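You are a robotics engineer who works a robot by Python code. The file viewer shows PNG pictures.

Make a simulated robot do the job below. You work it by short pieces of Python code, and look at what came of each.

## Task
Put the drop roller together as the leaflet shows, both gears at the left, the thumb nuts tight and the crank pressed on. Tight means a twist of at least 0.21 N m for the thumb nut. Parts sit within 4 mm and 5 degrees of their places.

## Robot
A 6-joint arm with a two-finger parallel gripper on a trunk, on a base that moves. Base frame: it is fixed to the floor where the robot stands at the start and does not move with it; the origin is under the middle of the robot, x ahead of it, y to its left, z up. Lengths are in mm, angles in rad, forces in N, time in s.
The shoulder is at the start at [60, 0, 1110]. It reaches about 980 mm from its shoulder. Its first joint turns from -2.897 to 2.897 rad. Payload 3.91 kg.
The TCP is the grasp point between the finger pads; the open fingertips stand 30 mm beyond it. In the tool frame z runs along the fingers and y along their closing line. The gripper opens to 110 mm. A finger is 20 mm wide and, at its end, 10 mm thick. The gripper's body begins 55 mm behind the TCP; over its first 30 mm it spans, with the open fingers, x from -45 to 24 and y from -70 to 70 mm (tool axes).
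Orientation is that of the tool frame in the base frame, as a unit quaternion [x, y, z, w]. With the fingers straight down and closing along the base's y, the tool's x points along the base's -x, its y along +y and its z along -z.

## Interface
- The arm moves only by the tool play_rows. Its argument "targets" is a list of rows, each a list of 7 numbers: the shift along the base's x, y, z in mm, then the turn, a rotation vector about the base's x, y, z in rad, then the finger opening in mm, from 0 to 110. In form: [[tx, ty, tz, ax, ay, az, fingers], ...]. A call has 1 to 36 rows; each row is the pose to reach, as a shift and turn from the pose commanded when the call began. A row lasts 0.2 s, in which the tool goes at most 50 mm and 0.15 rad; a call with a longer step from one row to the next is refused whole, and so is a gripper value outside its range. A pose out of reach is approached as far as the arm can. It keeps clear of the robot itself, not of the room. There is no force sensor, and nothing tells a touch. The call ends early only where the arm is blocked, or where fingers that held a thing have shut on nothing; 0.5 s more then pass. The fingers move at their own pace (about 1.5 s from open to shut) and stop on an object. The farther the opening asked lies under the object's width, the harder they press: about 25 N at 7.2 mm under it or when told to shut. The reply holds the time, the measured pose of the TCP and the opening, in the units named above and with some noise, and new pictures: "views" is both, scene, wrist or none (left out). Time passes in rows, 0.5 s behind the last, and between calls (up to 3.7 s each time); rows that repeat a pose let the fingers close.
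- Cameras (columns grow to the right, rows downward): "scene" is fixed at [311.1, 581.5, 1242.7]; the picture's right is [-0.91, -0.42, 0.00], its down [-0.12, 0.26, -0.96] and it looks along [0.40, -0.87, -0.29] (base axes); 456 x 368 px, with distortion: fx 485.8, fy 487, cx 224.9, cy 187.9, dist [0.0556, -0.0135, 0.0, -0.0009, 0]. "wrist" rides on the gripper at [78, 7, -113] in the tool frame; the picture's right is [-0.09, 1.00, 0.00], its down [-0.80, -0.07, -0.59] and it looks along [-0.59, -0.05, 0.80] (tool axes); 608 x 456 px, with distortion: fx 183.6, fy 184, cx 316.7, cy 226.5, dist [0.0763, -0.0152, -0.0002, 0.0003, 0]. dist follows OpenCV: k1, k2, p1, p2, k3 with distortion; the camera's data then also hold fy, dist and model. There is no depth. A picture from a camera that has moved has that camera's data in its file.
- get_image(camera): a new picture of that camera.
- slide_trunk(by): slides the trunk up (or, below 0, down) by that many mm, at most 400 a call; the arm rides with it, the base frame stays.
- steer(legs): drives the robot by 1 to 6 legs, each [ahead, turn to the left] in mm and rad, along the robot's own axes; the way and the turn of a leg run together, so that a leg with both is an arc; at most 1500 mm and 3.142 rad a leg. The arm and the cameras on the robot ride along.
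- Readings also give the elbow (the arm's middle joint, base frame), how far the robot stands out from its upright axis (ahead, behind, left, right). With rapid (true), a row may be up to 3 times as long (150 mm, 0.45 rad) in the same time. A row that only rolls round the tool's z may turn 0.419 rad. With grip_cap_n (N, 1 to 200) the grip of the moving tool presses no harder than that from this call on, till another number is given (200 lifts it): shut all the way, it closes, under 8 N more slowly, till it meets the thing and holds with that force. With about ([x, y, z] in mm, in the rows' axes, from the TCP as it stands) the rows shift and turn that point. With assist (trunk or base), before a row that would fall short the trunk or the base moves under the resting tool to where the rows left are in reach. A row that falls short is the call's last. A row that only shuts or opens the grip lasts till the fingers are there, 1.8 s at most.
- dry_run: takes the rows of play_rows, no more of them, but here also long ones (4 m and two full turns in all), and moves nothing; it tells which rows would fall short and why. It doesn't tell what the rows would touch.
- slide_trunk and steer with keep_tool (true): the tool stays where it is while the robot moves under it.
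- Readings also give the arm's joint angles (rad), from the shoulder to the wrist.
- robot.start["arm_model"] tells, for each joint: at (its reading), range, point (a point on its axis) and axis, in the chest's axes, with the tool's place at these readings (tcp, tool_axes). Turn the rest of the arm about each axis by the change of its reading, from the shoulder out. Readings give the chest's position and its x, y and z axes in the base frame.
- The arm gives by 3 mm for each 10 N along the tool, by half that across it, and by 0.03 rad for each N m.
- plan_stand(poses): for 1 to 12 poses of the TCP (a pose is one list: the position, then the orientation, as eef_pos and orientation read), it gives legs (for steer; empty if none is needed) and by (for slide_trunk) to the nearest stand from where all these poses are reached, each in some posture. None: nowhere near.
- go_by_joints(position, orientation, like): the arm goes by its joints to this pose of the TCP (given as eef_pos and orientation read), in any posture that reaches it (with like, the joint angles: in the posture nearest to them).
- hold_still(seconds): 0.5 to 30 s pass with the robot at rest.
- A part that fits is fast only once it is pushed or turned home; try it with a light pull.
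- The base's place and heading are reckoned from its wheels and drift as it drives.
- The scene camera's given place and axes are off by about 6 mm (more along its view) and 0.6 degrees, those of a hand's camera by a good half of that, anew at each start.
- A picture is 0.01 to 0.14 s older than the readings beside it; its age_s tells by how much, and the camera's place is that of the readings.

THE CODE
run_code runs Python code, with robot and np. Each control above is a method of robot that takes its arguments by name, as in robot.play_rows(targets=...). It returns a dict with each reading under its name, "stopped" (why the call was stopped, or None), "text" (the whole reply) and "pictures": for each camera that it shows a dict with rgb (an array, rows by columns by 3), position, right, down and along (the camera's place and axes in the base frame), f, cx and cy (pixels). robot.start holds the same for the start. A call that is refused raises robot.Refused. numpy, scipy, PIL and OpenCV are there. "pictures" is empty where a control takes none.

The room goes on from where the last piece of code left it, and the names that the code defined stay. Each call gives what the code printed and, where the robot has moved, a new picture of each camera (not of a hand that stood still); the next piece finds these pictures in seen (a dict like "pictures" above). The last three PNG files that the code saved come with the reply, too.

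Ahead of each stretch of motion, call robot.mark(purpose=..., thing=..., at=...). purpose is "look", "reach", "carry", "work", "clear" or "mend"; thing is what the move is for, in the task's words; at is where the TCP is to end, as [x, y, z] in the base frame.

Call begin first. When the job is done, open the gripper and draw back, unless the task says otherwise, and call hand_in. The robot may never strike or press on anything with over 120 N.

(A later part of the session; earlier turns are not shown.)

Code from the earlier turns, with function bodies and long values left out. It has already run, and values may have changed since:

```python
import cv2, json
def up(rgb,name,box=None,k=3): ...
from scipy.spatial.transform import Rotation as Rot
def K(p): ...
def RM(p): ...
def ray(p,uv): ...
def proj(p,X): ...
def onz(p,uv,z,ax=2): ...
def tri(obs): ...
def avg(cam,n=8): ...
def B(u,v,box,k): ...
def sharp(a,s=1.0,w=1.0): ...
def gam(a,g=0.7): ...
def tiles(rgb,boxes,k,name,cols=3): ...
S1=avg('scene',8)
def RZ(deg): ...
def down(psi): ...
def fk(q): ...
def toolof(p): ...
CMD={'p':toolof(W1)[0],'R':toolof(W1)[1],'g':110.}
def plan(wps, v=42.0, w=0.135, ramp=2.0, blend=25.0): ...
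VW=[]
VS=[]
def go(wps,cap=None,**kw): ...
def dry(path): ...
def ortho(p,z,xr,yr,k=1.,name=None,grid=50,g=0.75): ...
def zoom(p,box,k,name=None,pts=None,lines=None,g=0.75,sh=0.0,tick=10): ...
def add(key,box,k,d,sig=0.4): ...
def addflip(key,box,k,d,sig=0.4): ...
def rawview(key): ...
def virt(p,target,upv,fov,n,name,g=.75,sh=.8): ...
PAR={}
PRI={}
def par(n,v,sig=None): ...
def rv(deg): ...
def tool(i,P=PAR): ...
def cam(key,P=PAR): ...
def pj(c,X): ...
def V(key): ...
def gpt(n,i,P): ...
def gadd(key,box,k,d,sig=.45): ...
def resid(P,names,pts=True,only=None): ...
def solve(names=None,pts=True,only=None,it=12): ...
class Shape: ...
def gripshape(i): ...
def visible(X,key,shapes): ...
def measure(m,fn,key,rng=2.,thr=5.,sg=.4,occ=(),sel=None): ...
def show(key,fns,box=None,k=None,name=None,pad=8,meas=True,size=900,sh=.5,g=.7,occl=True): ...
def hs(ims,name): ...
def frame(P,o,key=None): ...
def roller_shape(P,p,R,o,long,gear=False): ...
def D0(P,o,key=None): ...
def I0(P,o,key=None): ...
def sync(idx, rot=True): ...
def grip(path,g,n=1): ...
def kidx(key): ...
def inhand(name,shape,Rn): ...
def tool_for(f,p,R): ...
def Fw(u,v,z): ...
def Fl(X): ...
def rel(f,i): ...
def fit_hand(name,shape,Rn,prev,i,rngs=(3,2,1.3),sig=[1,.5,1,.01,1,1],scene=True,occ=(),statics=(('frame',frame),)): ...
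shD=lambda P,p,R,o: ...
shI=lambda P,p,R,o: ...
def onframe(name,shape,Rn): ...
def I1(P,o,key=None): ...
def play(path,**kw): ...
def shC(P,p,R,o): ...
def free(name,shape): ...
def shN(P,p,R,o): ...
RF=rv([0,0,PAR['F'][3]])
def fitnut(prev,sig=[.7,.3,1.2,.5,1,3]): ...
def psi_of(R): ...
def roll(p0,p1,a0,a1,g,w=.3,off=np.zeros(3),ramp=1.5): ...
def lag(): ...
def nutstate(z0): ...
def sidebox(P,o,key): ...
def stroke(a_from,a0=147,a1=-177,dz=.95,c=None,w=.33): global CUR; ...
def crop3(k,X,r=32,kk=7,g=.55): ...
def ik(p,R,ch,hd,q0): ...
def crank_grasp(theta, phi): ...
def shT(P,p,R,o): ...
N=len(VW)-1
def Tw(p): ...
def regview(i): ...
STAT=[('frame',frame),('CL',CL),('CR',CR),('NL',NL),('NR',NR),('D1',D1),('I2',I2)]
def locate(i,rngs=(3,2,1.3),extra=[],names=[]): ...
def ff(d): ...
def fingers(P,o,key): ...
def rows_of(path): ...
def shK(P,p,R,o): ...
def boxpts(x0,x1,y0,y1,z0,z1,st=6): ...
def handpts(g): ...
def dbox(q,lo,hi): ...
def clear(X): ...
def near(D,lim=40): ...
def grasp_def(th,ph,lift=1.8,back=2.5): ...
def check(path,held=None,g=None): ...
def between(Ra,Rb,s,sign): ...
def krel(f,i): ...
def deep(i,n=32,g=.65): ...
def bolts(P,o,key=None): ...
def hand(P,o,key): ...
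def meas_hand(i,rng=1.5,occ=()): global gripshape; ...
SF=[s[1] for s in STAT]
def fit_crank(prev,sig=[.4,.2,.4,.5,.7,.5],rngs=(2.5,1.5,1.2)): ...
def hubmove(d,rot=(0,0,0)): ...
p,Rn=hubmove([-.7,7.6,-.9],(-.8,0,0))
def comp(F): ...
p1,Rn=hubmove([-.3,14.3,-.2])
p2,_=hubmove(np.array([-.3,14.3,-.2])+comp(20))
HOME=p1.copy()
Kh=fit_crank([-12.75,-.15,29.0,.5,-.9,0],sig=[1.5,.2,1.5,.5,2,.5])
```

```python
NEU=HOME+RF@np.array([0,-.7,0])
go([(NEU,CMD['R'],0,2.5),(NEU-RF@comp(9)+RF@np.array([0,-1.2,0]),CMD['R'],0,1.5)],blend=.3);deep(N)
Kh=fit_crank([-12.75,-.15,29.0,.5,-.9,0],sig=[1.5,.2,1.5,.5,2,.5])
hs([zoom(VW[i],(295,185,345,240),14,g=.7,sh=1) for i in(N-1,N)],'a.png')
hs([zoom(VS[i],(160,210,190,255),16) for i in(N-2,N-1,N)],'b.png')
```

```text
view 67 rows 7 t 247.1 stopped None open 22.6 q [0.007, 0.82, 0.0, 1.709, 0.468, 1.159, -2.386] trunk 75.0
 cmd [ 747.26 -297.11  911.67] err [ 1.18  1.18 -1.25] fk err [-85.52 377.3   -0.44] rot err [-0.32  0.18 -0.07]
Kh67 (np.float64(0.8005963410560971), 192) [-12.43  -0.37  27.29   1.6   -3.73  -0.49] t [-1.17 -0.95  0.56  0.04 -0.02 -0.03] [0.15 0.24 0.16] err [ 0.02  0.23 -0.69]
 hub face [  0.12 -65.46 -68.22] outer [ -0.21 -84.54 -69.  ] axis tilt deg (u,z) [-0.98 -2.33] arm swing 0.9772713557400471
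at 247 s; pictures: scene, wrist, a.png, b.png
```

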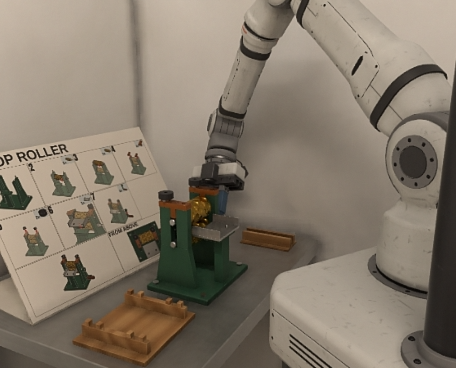

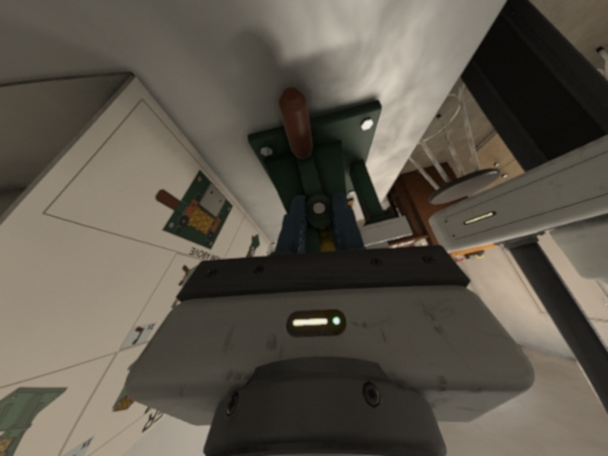

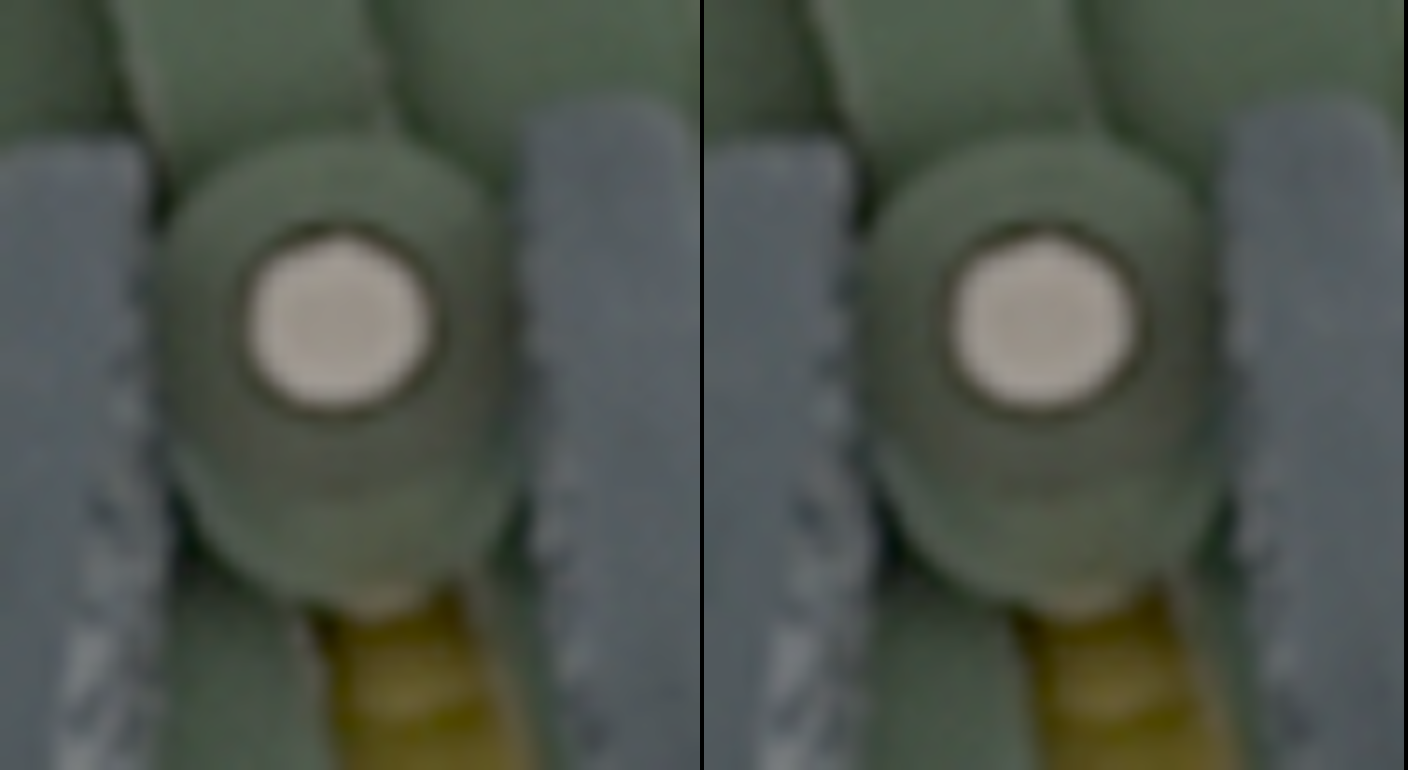

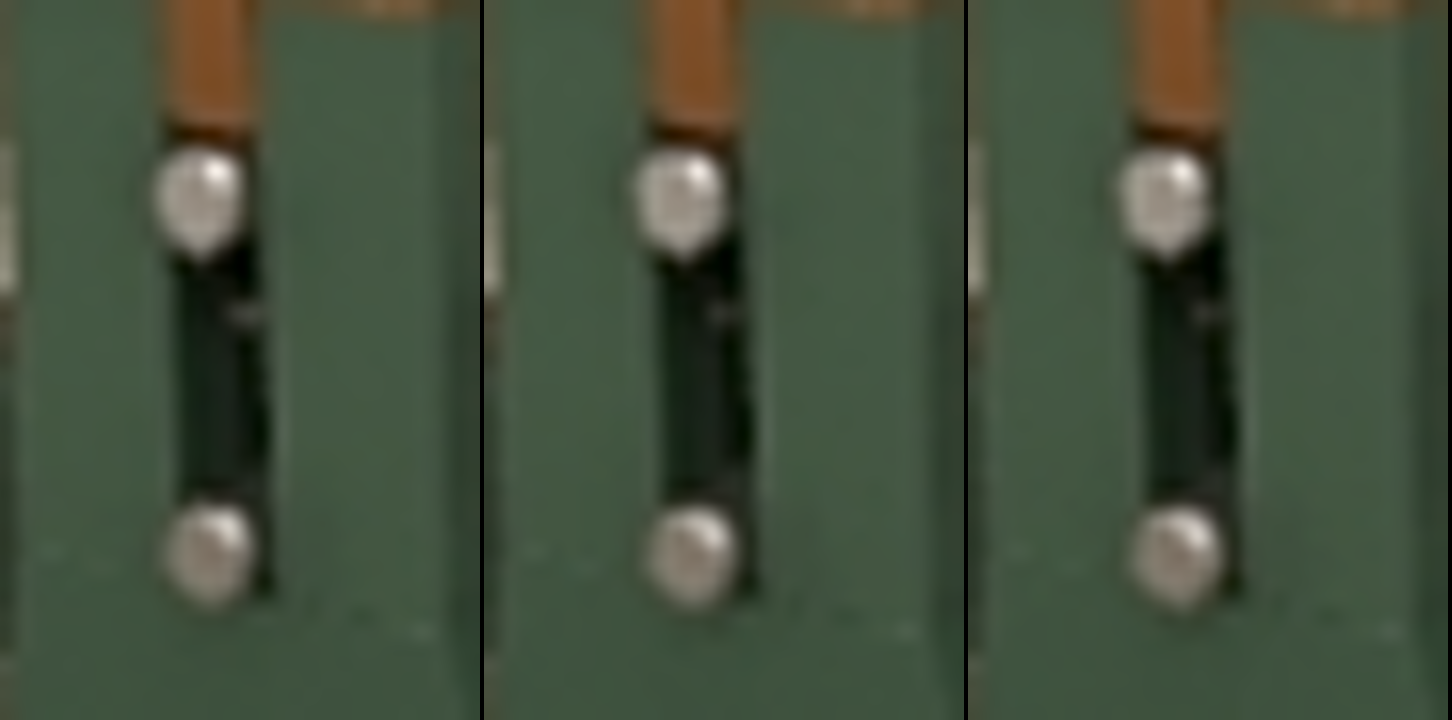

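```python
Rn=CMD['R'];end=NEU+[-8,-22,105]
robot.mark(purpose="clear",thing="crank",at=end.round(0).tolist())
path=[(NEU,Rn,0),(NEU,Rn,48)]
sv=dict(CMD);CMD['p']=NEU;path+=plan([(NEU+[2,-16,26],Rn,48,14),(end,Rn,70,25)],blend=10);CMD.update(sv)
check(path,g=60);play(path);deep(N,16,.8)
par('K1',[0,-64,-69,0,0,0],[1,2,1,2,2,2]);Kf=onframe('K1',shK,np.array([[0,1,0],[0,0,-1],[-1,0,0.]]));SF2=SF+[Kf];PRI['t%d'%N][1][:3]=1.3
for rng in(2.5,1.5,1.2):
    meas_hand(N,min(rng,2),SF)
    for m,g in STAT+[('K1',Kf)]:
        measure(m,g,N,rng,sg=.5,thr=4,occ=[x for x in SF2 if x is not g])
        if m not in('frame','Bo'): measure(m,g,('S',N),1.3,sg=.5,thr=6,occ=[x for x in SF2 if x is not g])
    nm=['K1','D1','I2','CL','CR','NL','NR','T1']
    res=solve(['t%d'%N]+nm,False,[('hand',('S',N)),('frame',N),('Bo',N)]+[(m,k) for m in nm for k in(N,('S',N))])
print(res)
for m in nm: print(m,PAR[m])
hs([show(N,SF2,box=(255,85,405,260),k=5,g=.8,meas=False),zoom(VS[N],(135,165,275,312),6)],'a.png')
d=np.abs(VS[N]['rgb'].astype(int)-S1['rgb']).max(2).astype(np.uint8);hs([cv2.resize(S1['rgb'],None,fx=1.4,fy=1.4),cv2.resize(VS[N]['rgb'],None,fx=1.4,fy=1.4),cv2.resize(np.dstack([np.clip(d*4.,0,255).astype(np.uint8)]*3),None,fx=1.4,fy=1.4)],'b.png')
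```

```text
10 {'tray': (23.1, 0), 'post': (42.2, 0), 'cheeks': (1.9, 0), 'foot': (11.5, 0), 'nuts': (17.7, 7), 'shaft': (21.9, 3), 'wall': (35.5, 9)}
q min [ 0.01  0.65  0.    1.68  0.42  1.16 -2.39] max [ 0.05  0.82  0.    1.71  0.47  1.35 -2.32] step [0.01 0.04 0.   0.02 0.01 0.04 0.01]
view 68 rows 10 t 250.0 stopped None open 70.0 q [0.045, 0.653, 0.0, 1.676, 0.417, 1.351, -2.32] trunk 75.0
 cmd [ 739.28 -316.09 1016.04] err [ 0.42 -0.96 -1.72] fk err [-72.53 374.46  -1.34] rot err [-0.29  0.18 -0.02]
(np.float64(0.7533973690681599), 1031)
K1 [ -0.14 -65.67 -68.09   1.92  -0.11  -0.73]
D1 [ -0.07   1.92 -68.92  -0.    -0.     0.11]
I2 [ -0.45   1.75 -26.21   0.27   0.     0.11]
CL [ 0.   51.45  9.45  0.02  0.03 -0.03]
CR [ -0.4  -52.03   9.63   0.     0.02  -0.03]
NL [19.46 51.32 25.43 -0.    0.   -4.79]
NR [ 18.71 -51.49  25.46   0.01   0.01  11.51]
T1 [-68.58   1.32 -53.76   1.11  -0.1    0.19]
at 250 s; pictures: scene, wrist, a.png, b.png
```

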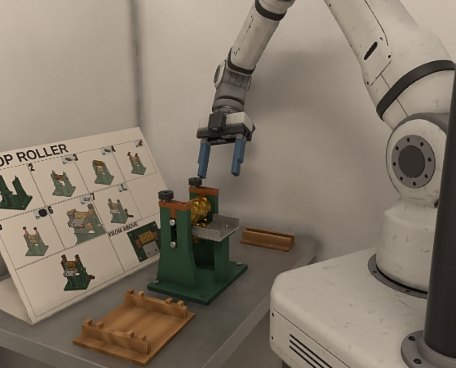

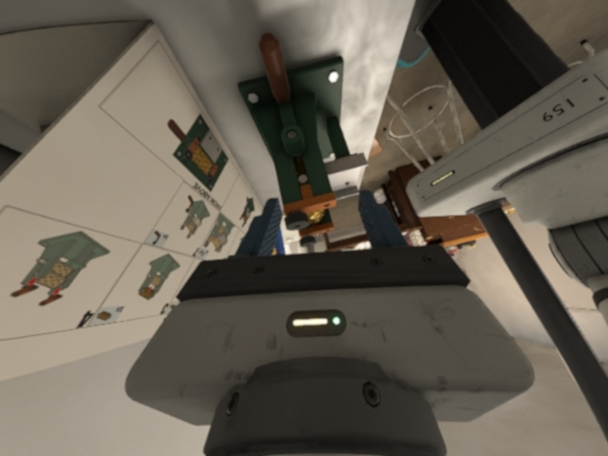

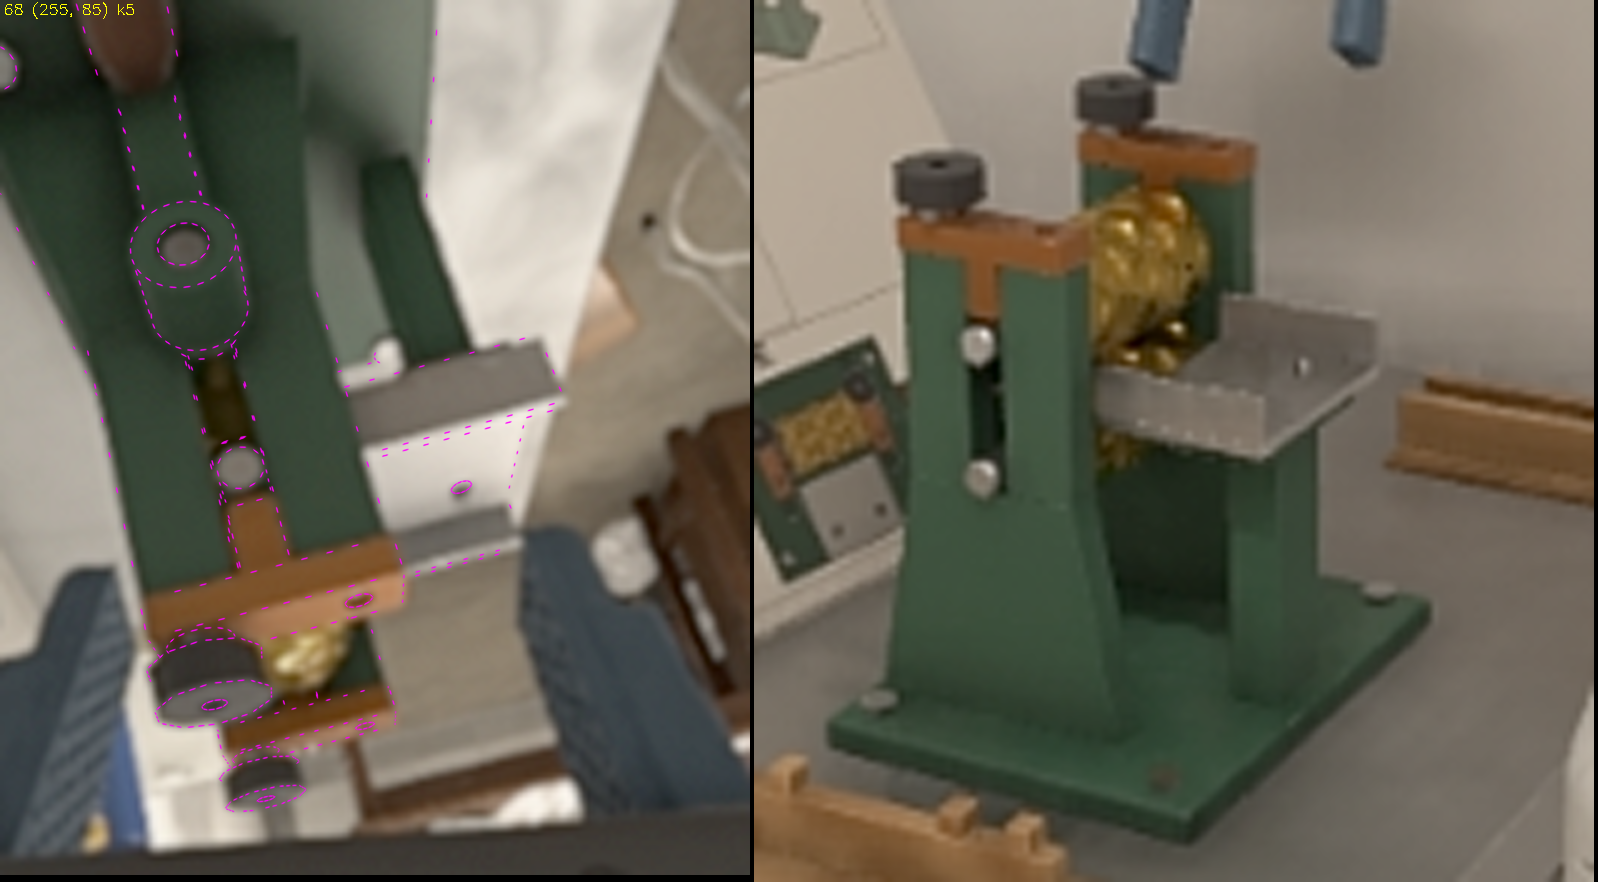

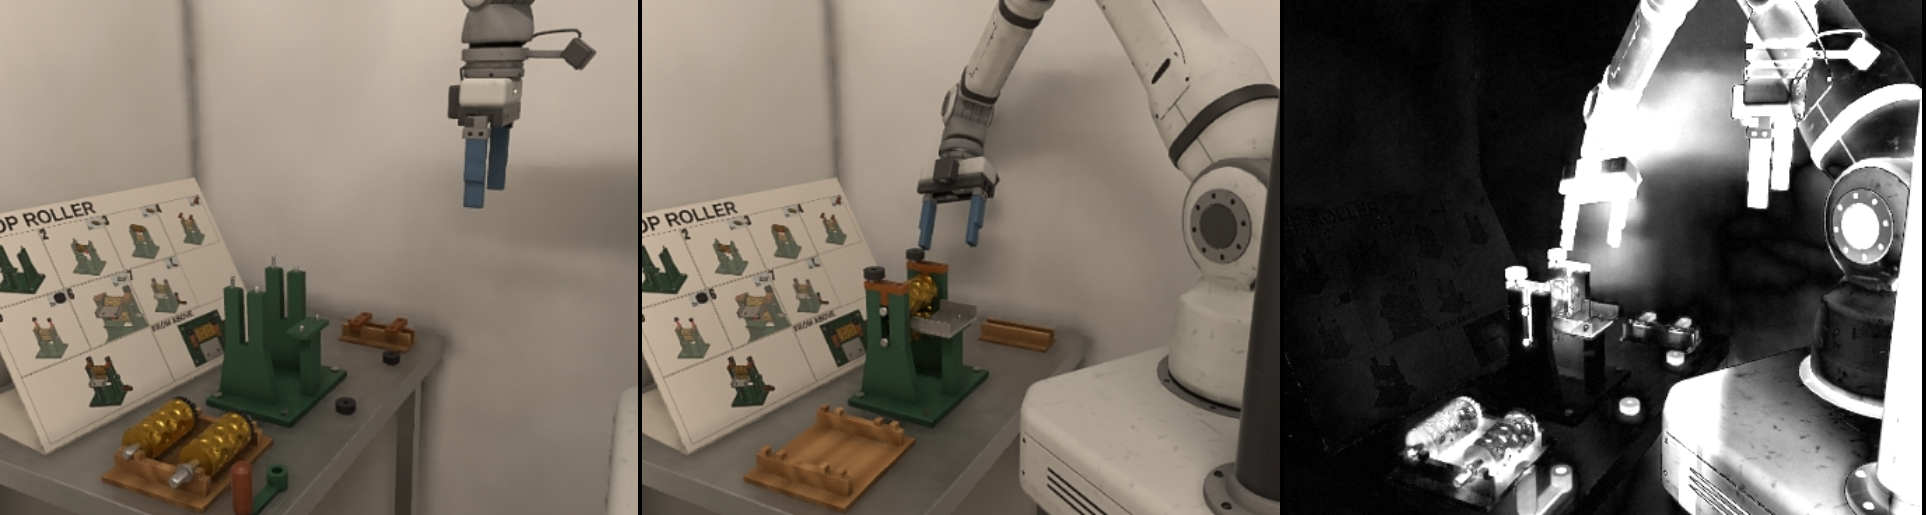

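```python
deep(N,64,.5)
def face(k,v0,r=22,kk=18,z0=-69,circ=()):
    t=np.arange(-r,r,1/kk);U,Z=np.meshgrid(t,-t);X=PAR['F'][:3]+np.stack([U.ravel(),np.full(U.size,v0),Z.ravel()+z0],1)@RF.T
    uv=pj(cam(k),X).reshape(*U.shape,2).astype(np.float32);im=cv2.remap(sharp(VW[k]['rgb'],1,1.),uv[...,0],uv[...,1],cv2.INTER_CUBIC).astype(float)
    lo,hi=np.percentile(im,[.5,99.5]);im=np.clip((im-lo)/(hi-lo)*255,0,255).astype(np.uint8)
    for j in range(-20,21,5): cv2.line(im,(0,int((r-j)*kk)),(12,int((r-j)*kk)),(255,0,0));cv2.putText(im,str(j+z0),(14,int((r-j)*kk)+4),0,.4,(255,0,0))
    print(k,'camera in frame',Fl(cam(k)[0]));return im
hs([face(68,-83,26,15,-60),face(67,-83,26,15,-60)],'a.png')
zoom(VW[68],(270,115,320,195),14,'b.png',g=1,sh=1)
```

```text
68 camera in frame [  -1.79 -248.68   96.01]
67 camera in frame [   5.44 -226.8    -6.89]
at 250 s; pictures: a.png, b.png
```

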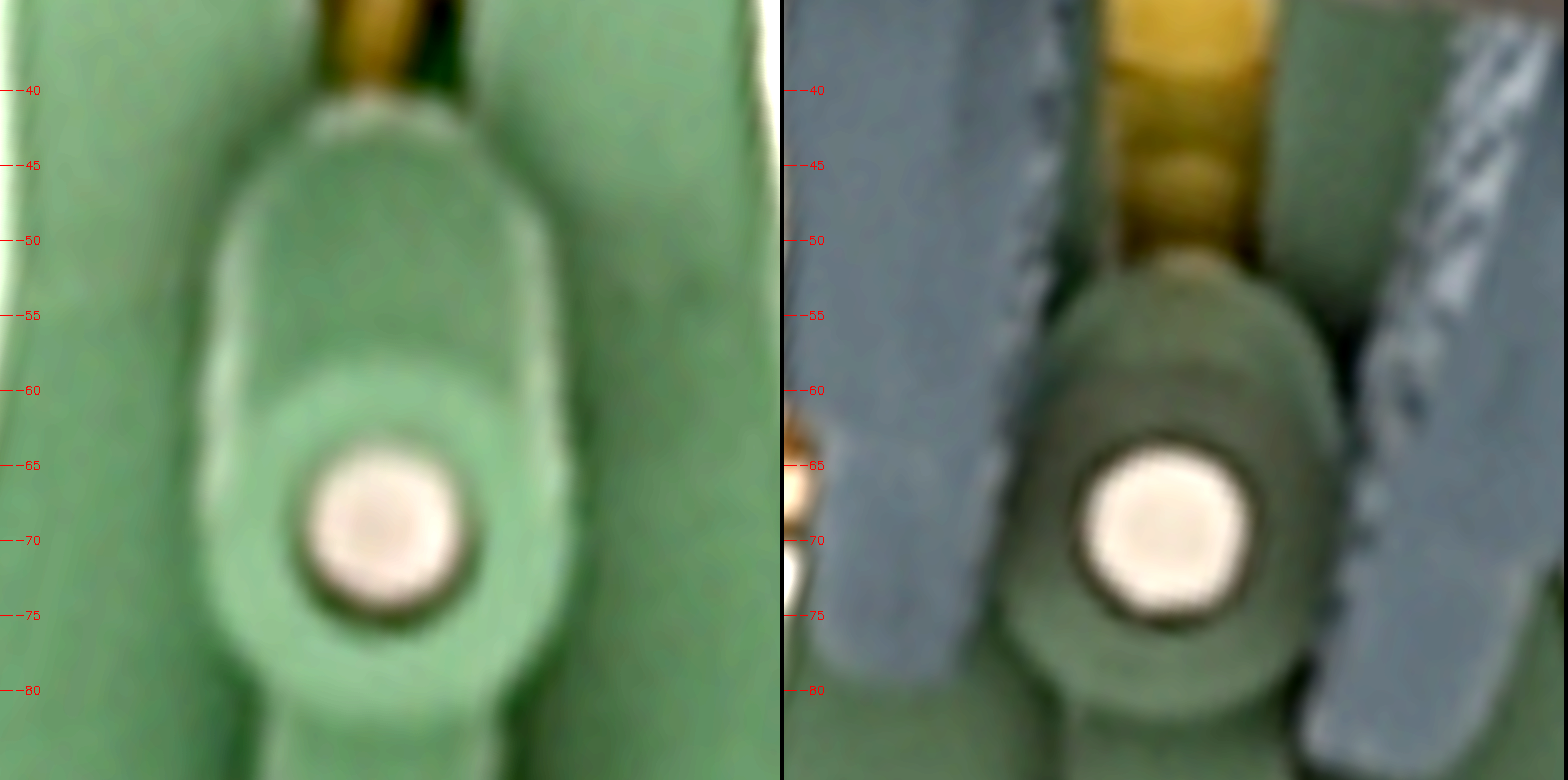

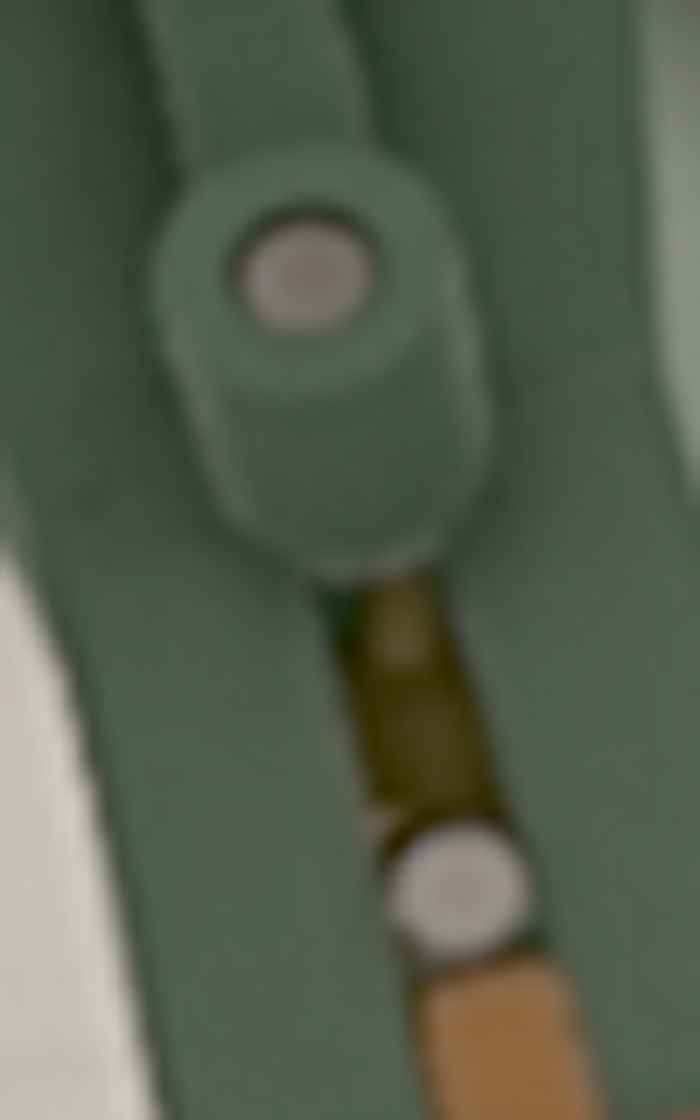

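```python
Rn=CMD['R'];BACK=CMD['p'].copy();edge=Rn.as_matrix()@np.array([-9.7,0,29.9]);er=np.array([.1,-2.4,-.2])
touch=Fw(-.1,-83.5,-69.3)-edge-er;pre=touch+RF@np.array([0,-9,0])
path=plan([(pre+[0,0,14],Rn,0,18),(pre+RF@np.array([0,3,0]),Rn,0,7),(touch,Rn,0,3),(touch+RF@comp(42),Rn,0,2.2)],blend=4)
check(path,g=2)
robot.mark(purpose="work",thing="crank",at=touch.round(0).tolist())
play(path);deep(N,24,.6)
print('press force about',-(tool(N)[0]-CMD['p'])[1]/.204-1.1/.204)
hs([zoom(VW[N],(245,80,405,260),5,g=.9,sh=.7),zoom(VS[N],(150,150,280,300),6)],'a.png')
```

```text
16 {'tray': (36.0, 15), 'cheeks': (11.3, 15), 'foot': (20.8, 15), 'nuts': (19.6, 0), 'shaft': (-5.1, 15), 'wall': (31.2, 5)}
q min [ 0.02  0.66  0.    1.66  0.42  1.17 -2.4 ] max [ 0.05  0.84  0.    1.69  0.46  1.35 -2.33] step [0.   0.03 0.   0.01 0.   0.03 0.01]
view 69 rows 16 t 253.3 stopped None open 0.1 q [0.026, 0.826, 0.0, 1.681, 0.447, 1.175, -2.384] trunk 75.0
 cmd [ 747.03 -303.43  910.62] err [ 0.77 -8.87  2.05] fk err [-76.84 371.47   2.89] rot err [-0.86  0.02 -0.04]
press force about 38.095394208508154
at 253 s; pictures: scene, wrist, a.png
```

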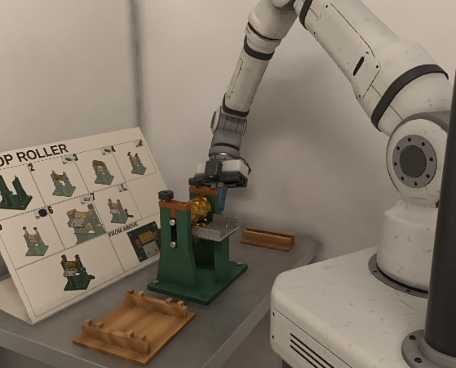

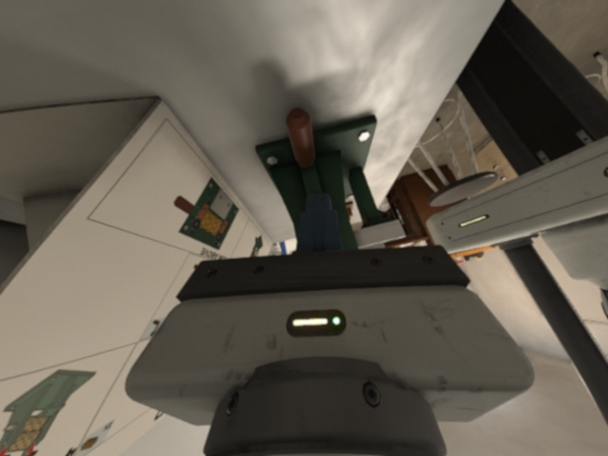

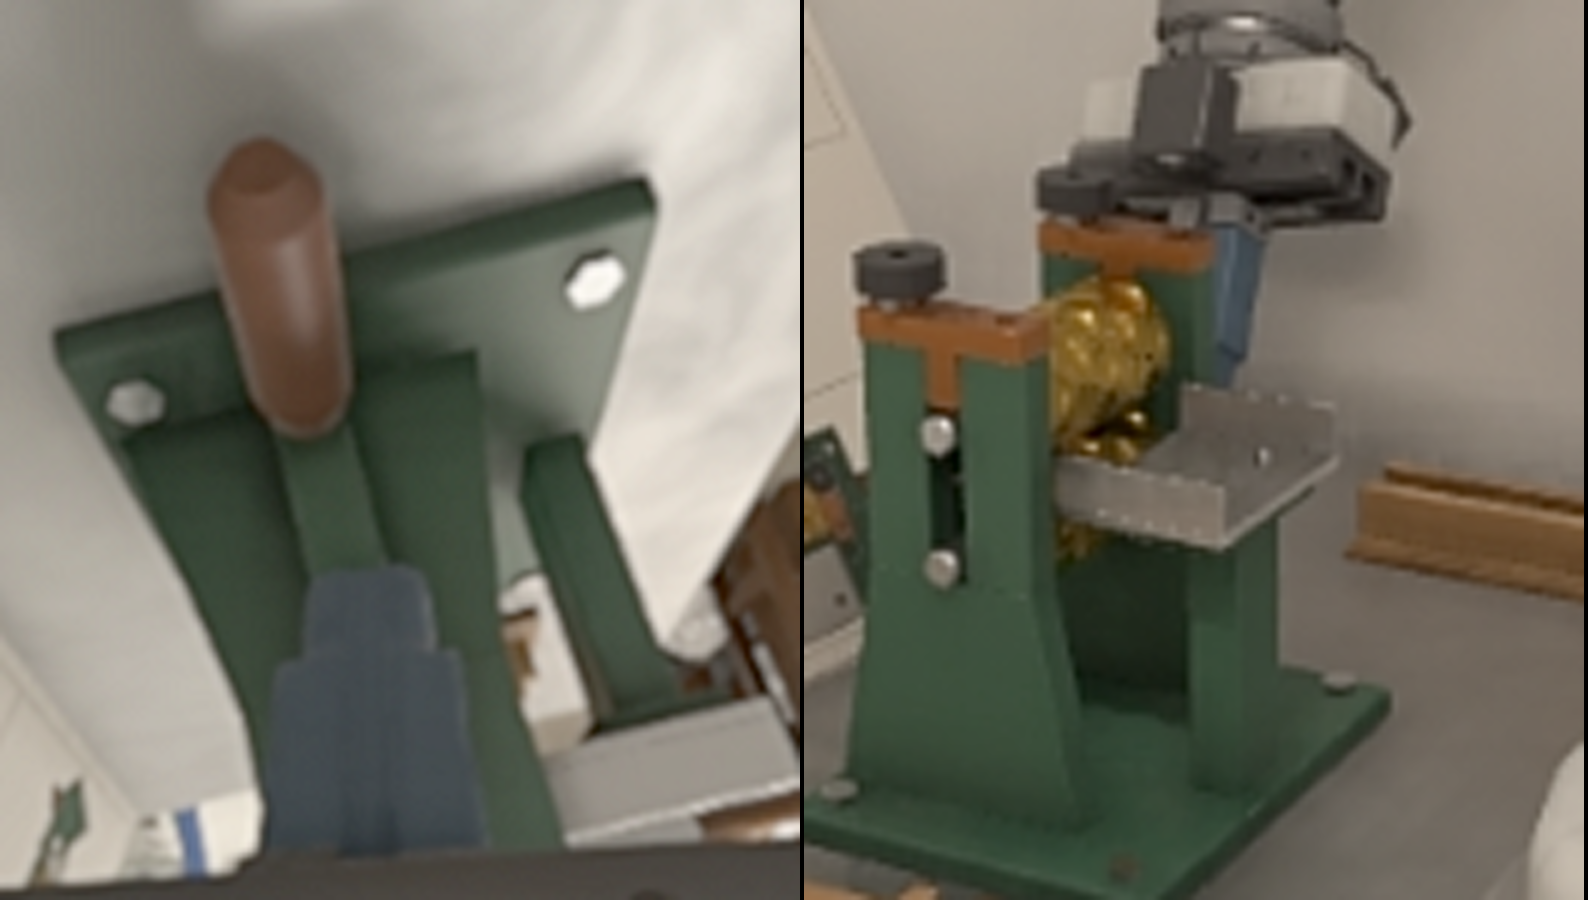

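```python
end=BACK+[0,-4,22]
robot.mark(purpose="clear",thing="crank",at=end.round(0).tolist())
path=plan([(touch,Rn,0,5),(pre+[0,0,4],Rn,0,8),(pre+[0,-1,30],Rn,80,18),(end,Rn,80,25)],blend=3)
play(path);deep(N,64,.5);PRI['t%d'%N][1][:3]=1.3
for i in(68,N):
    par('K1',[0,-64,-69,0,0,0],[1,2,.3,.3,2,.3])
    for rng in(2.5,1.5,1.2):
        meas_hand(i,min(rng,2),SF)
        for m,g in STAT+[('K1',Kf)]: measure(m,g,i,rng,sg=.5,thr=4,occ=[x for x in SF2 if x is not g])
        res=solve(['t%d'%i,'K1'],False,[('hand',('S',i)),('K1',i)]+[(m,i) for m,g in STAT])
    print(i,res,PAR['K1'])
hs([face(68,-83,26,15,-60),face(N,-83,26,15,-60)],'a.png')
hs([zoom(VW[N],(245,15,395,255),4,g=1,sh=.7),zoom(VS[N],(135,150,275,312),6)],'b.png')
```

```text
view 70 rows 11 t 255.9 stopped None open 79.7 q [0.052, 0.625, 0.0, 1.655, 0.415, 1.4, -2.309] trunk 75.0
 cmd [ 739.28 -320.09 1038.04] err [ 0.73 -0.9  -1.13] fk err [-70.32 375.44  -0.54] rot err [ 0.02 -0.04  0.03]
68 (np.float64(0.8385815610278555), 596) [ -0.47 -64.8  -69.11   0.4    1.01   0.4 ]
70 (np.float64(0.8654188300883735), 595) [ -0.44 -64.17 -69.     0.29   0.66   0.28]
68 camera in frame [  -1.77 -248.95   96.22]
70 camera in frame [  -1.28 -252.78  117.95]
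at 256 s; pictures: scene, wrist, a.png, b.png
```

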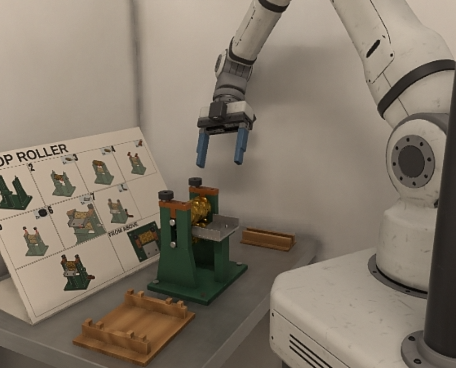

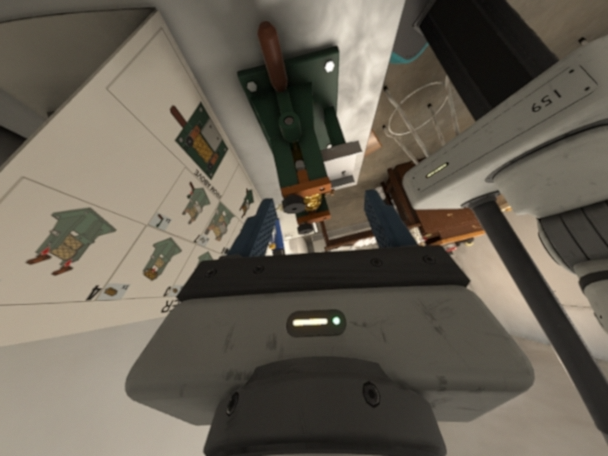

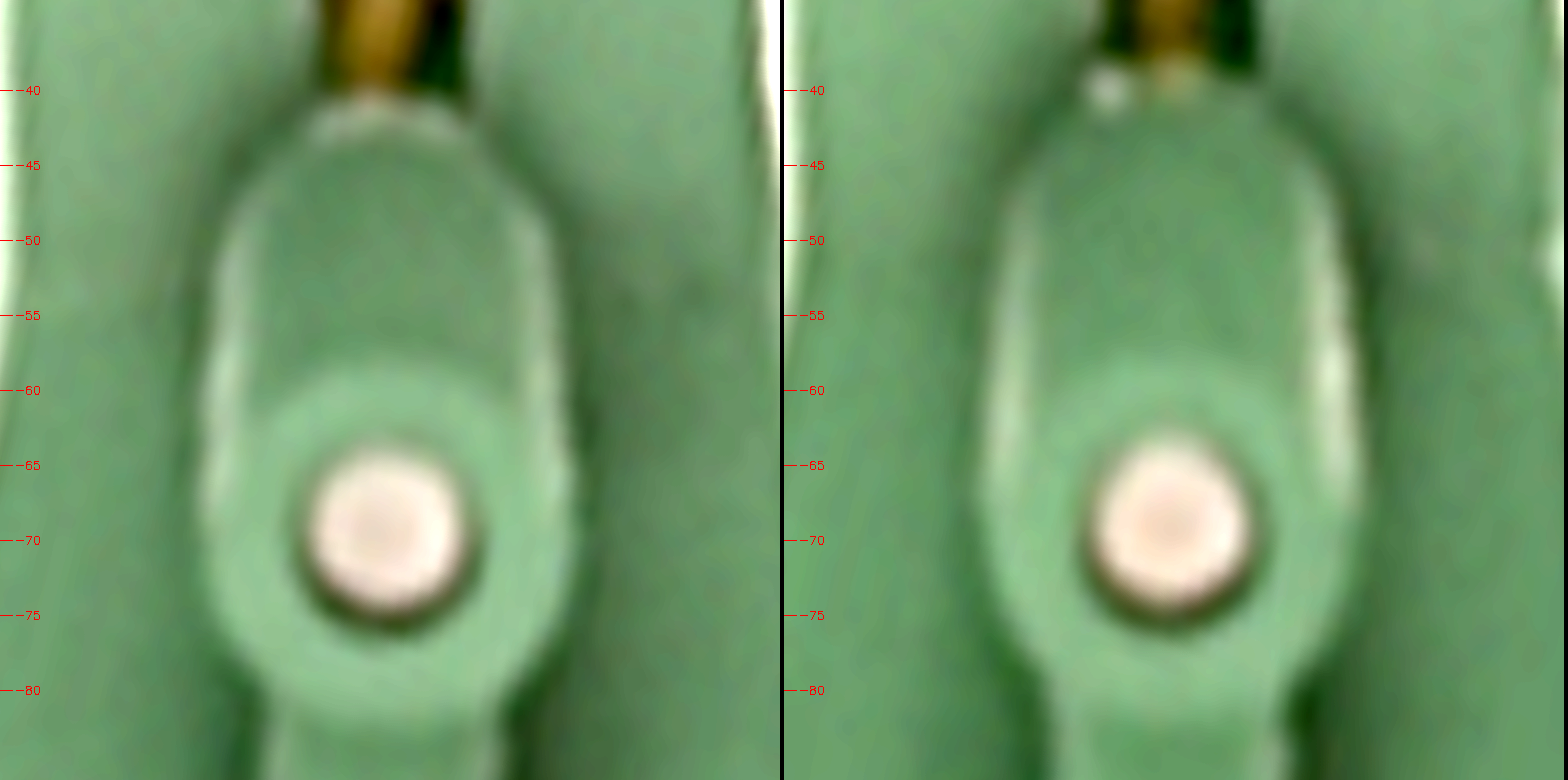

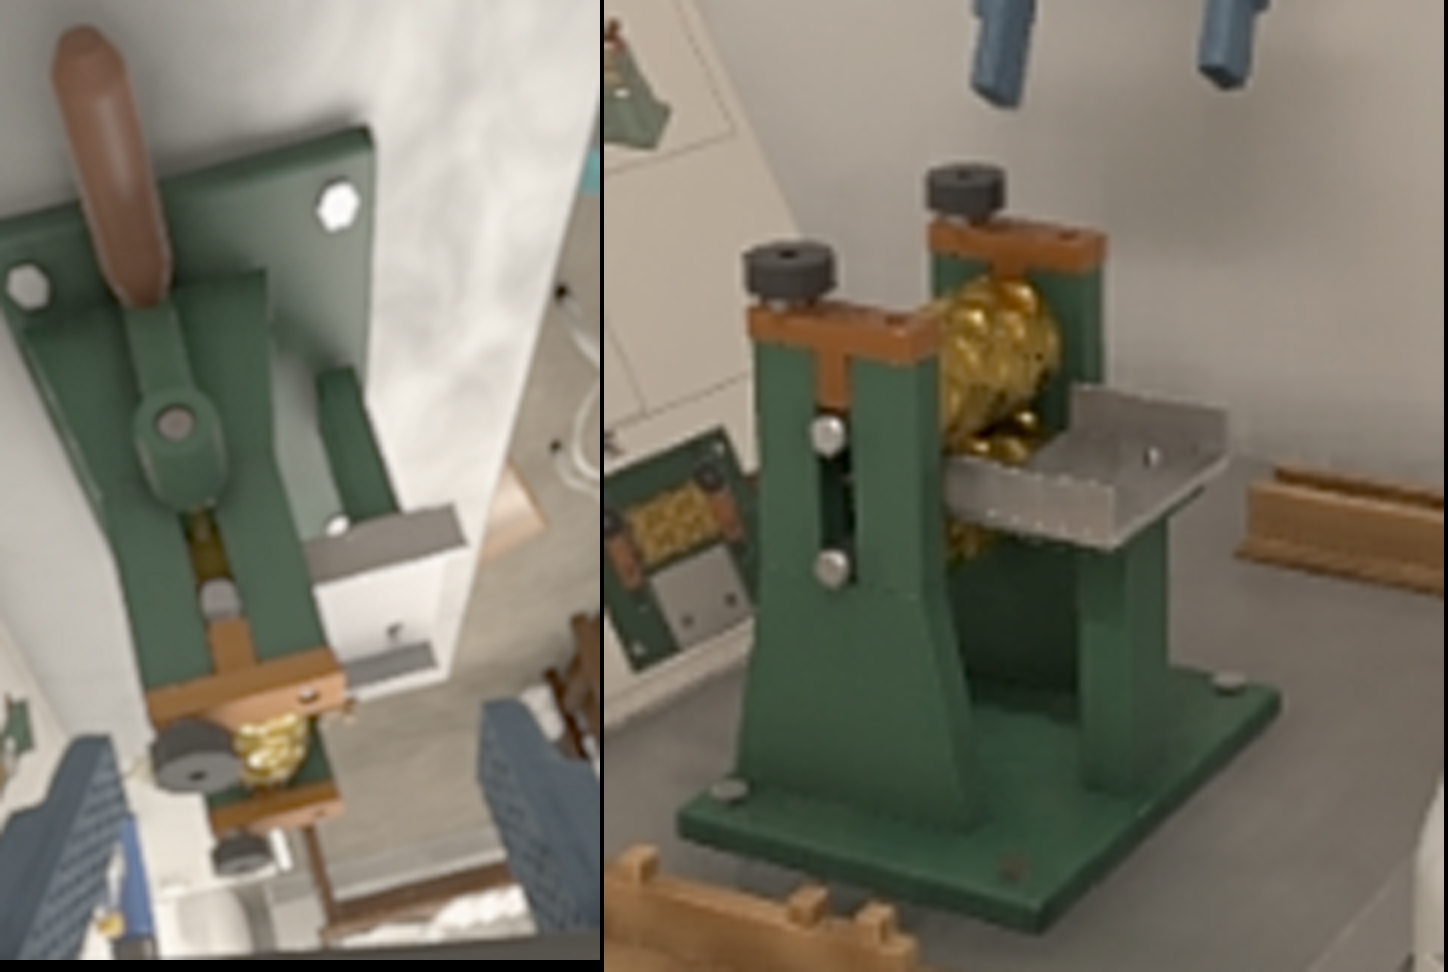

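Request:
hand_in()

```text
Handed in.
```

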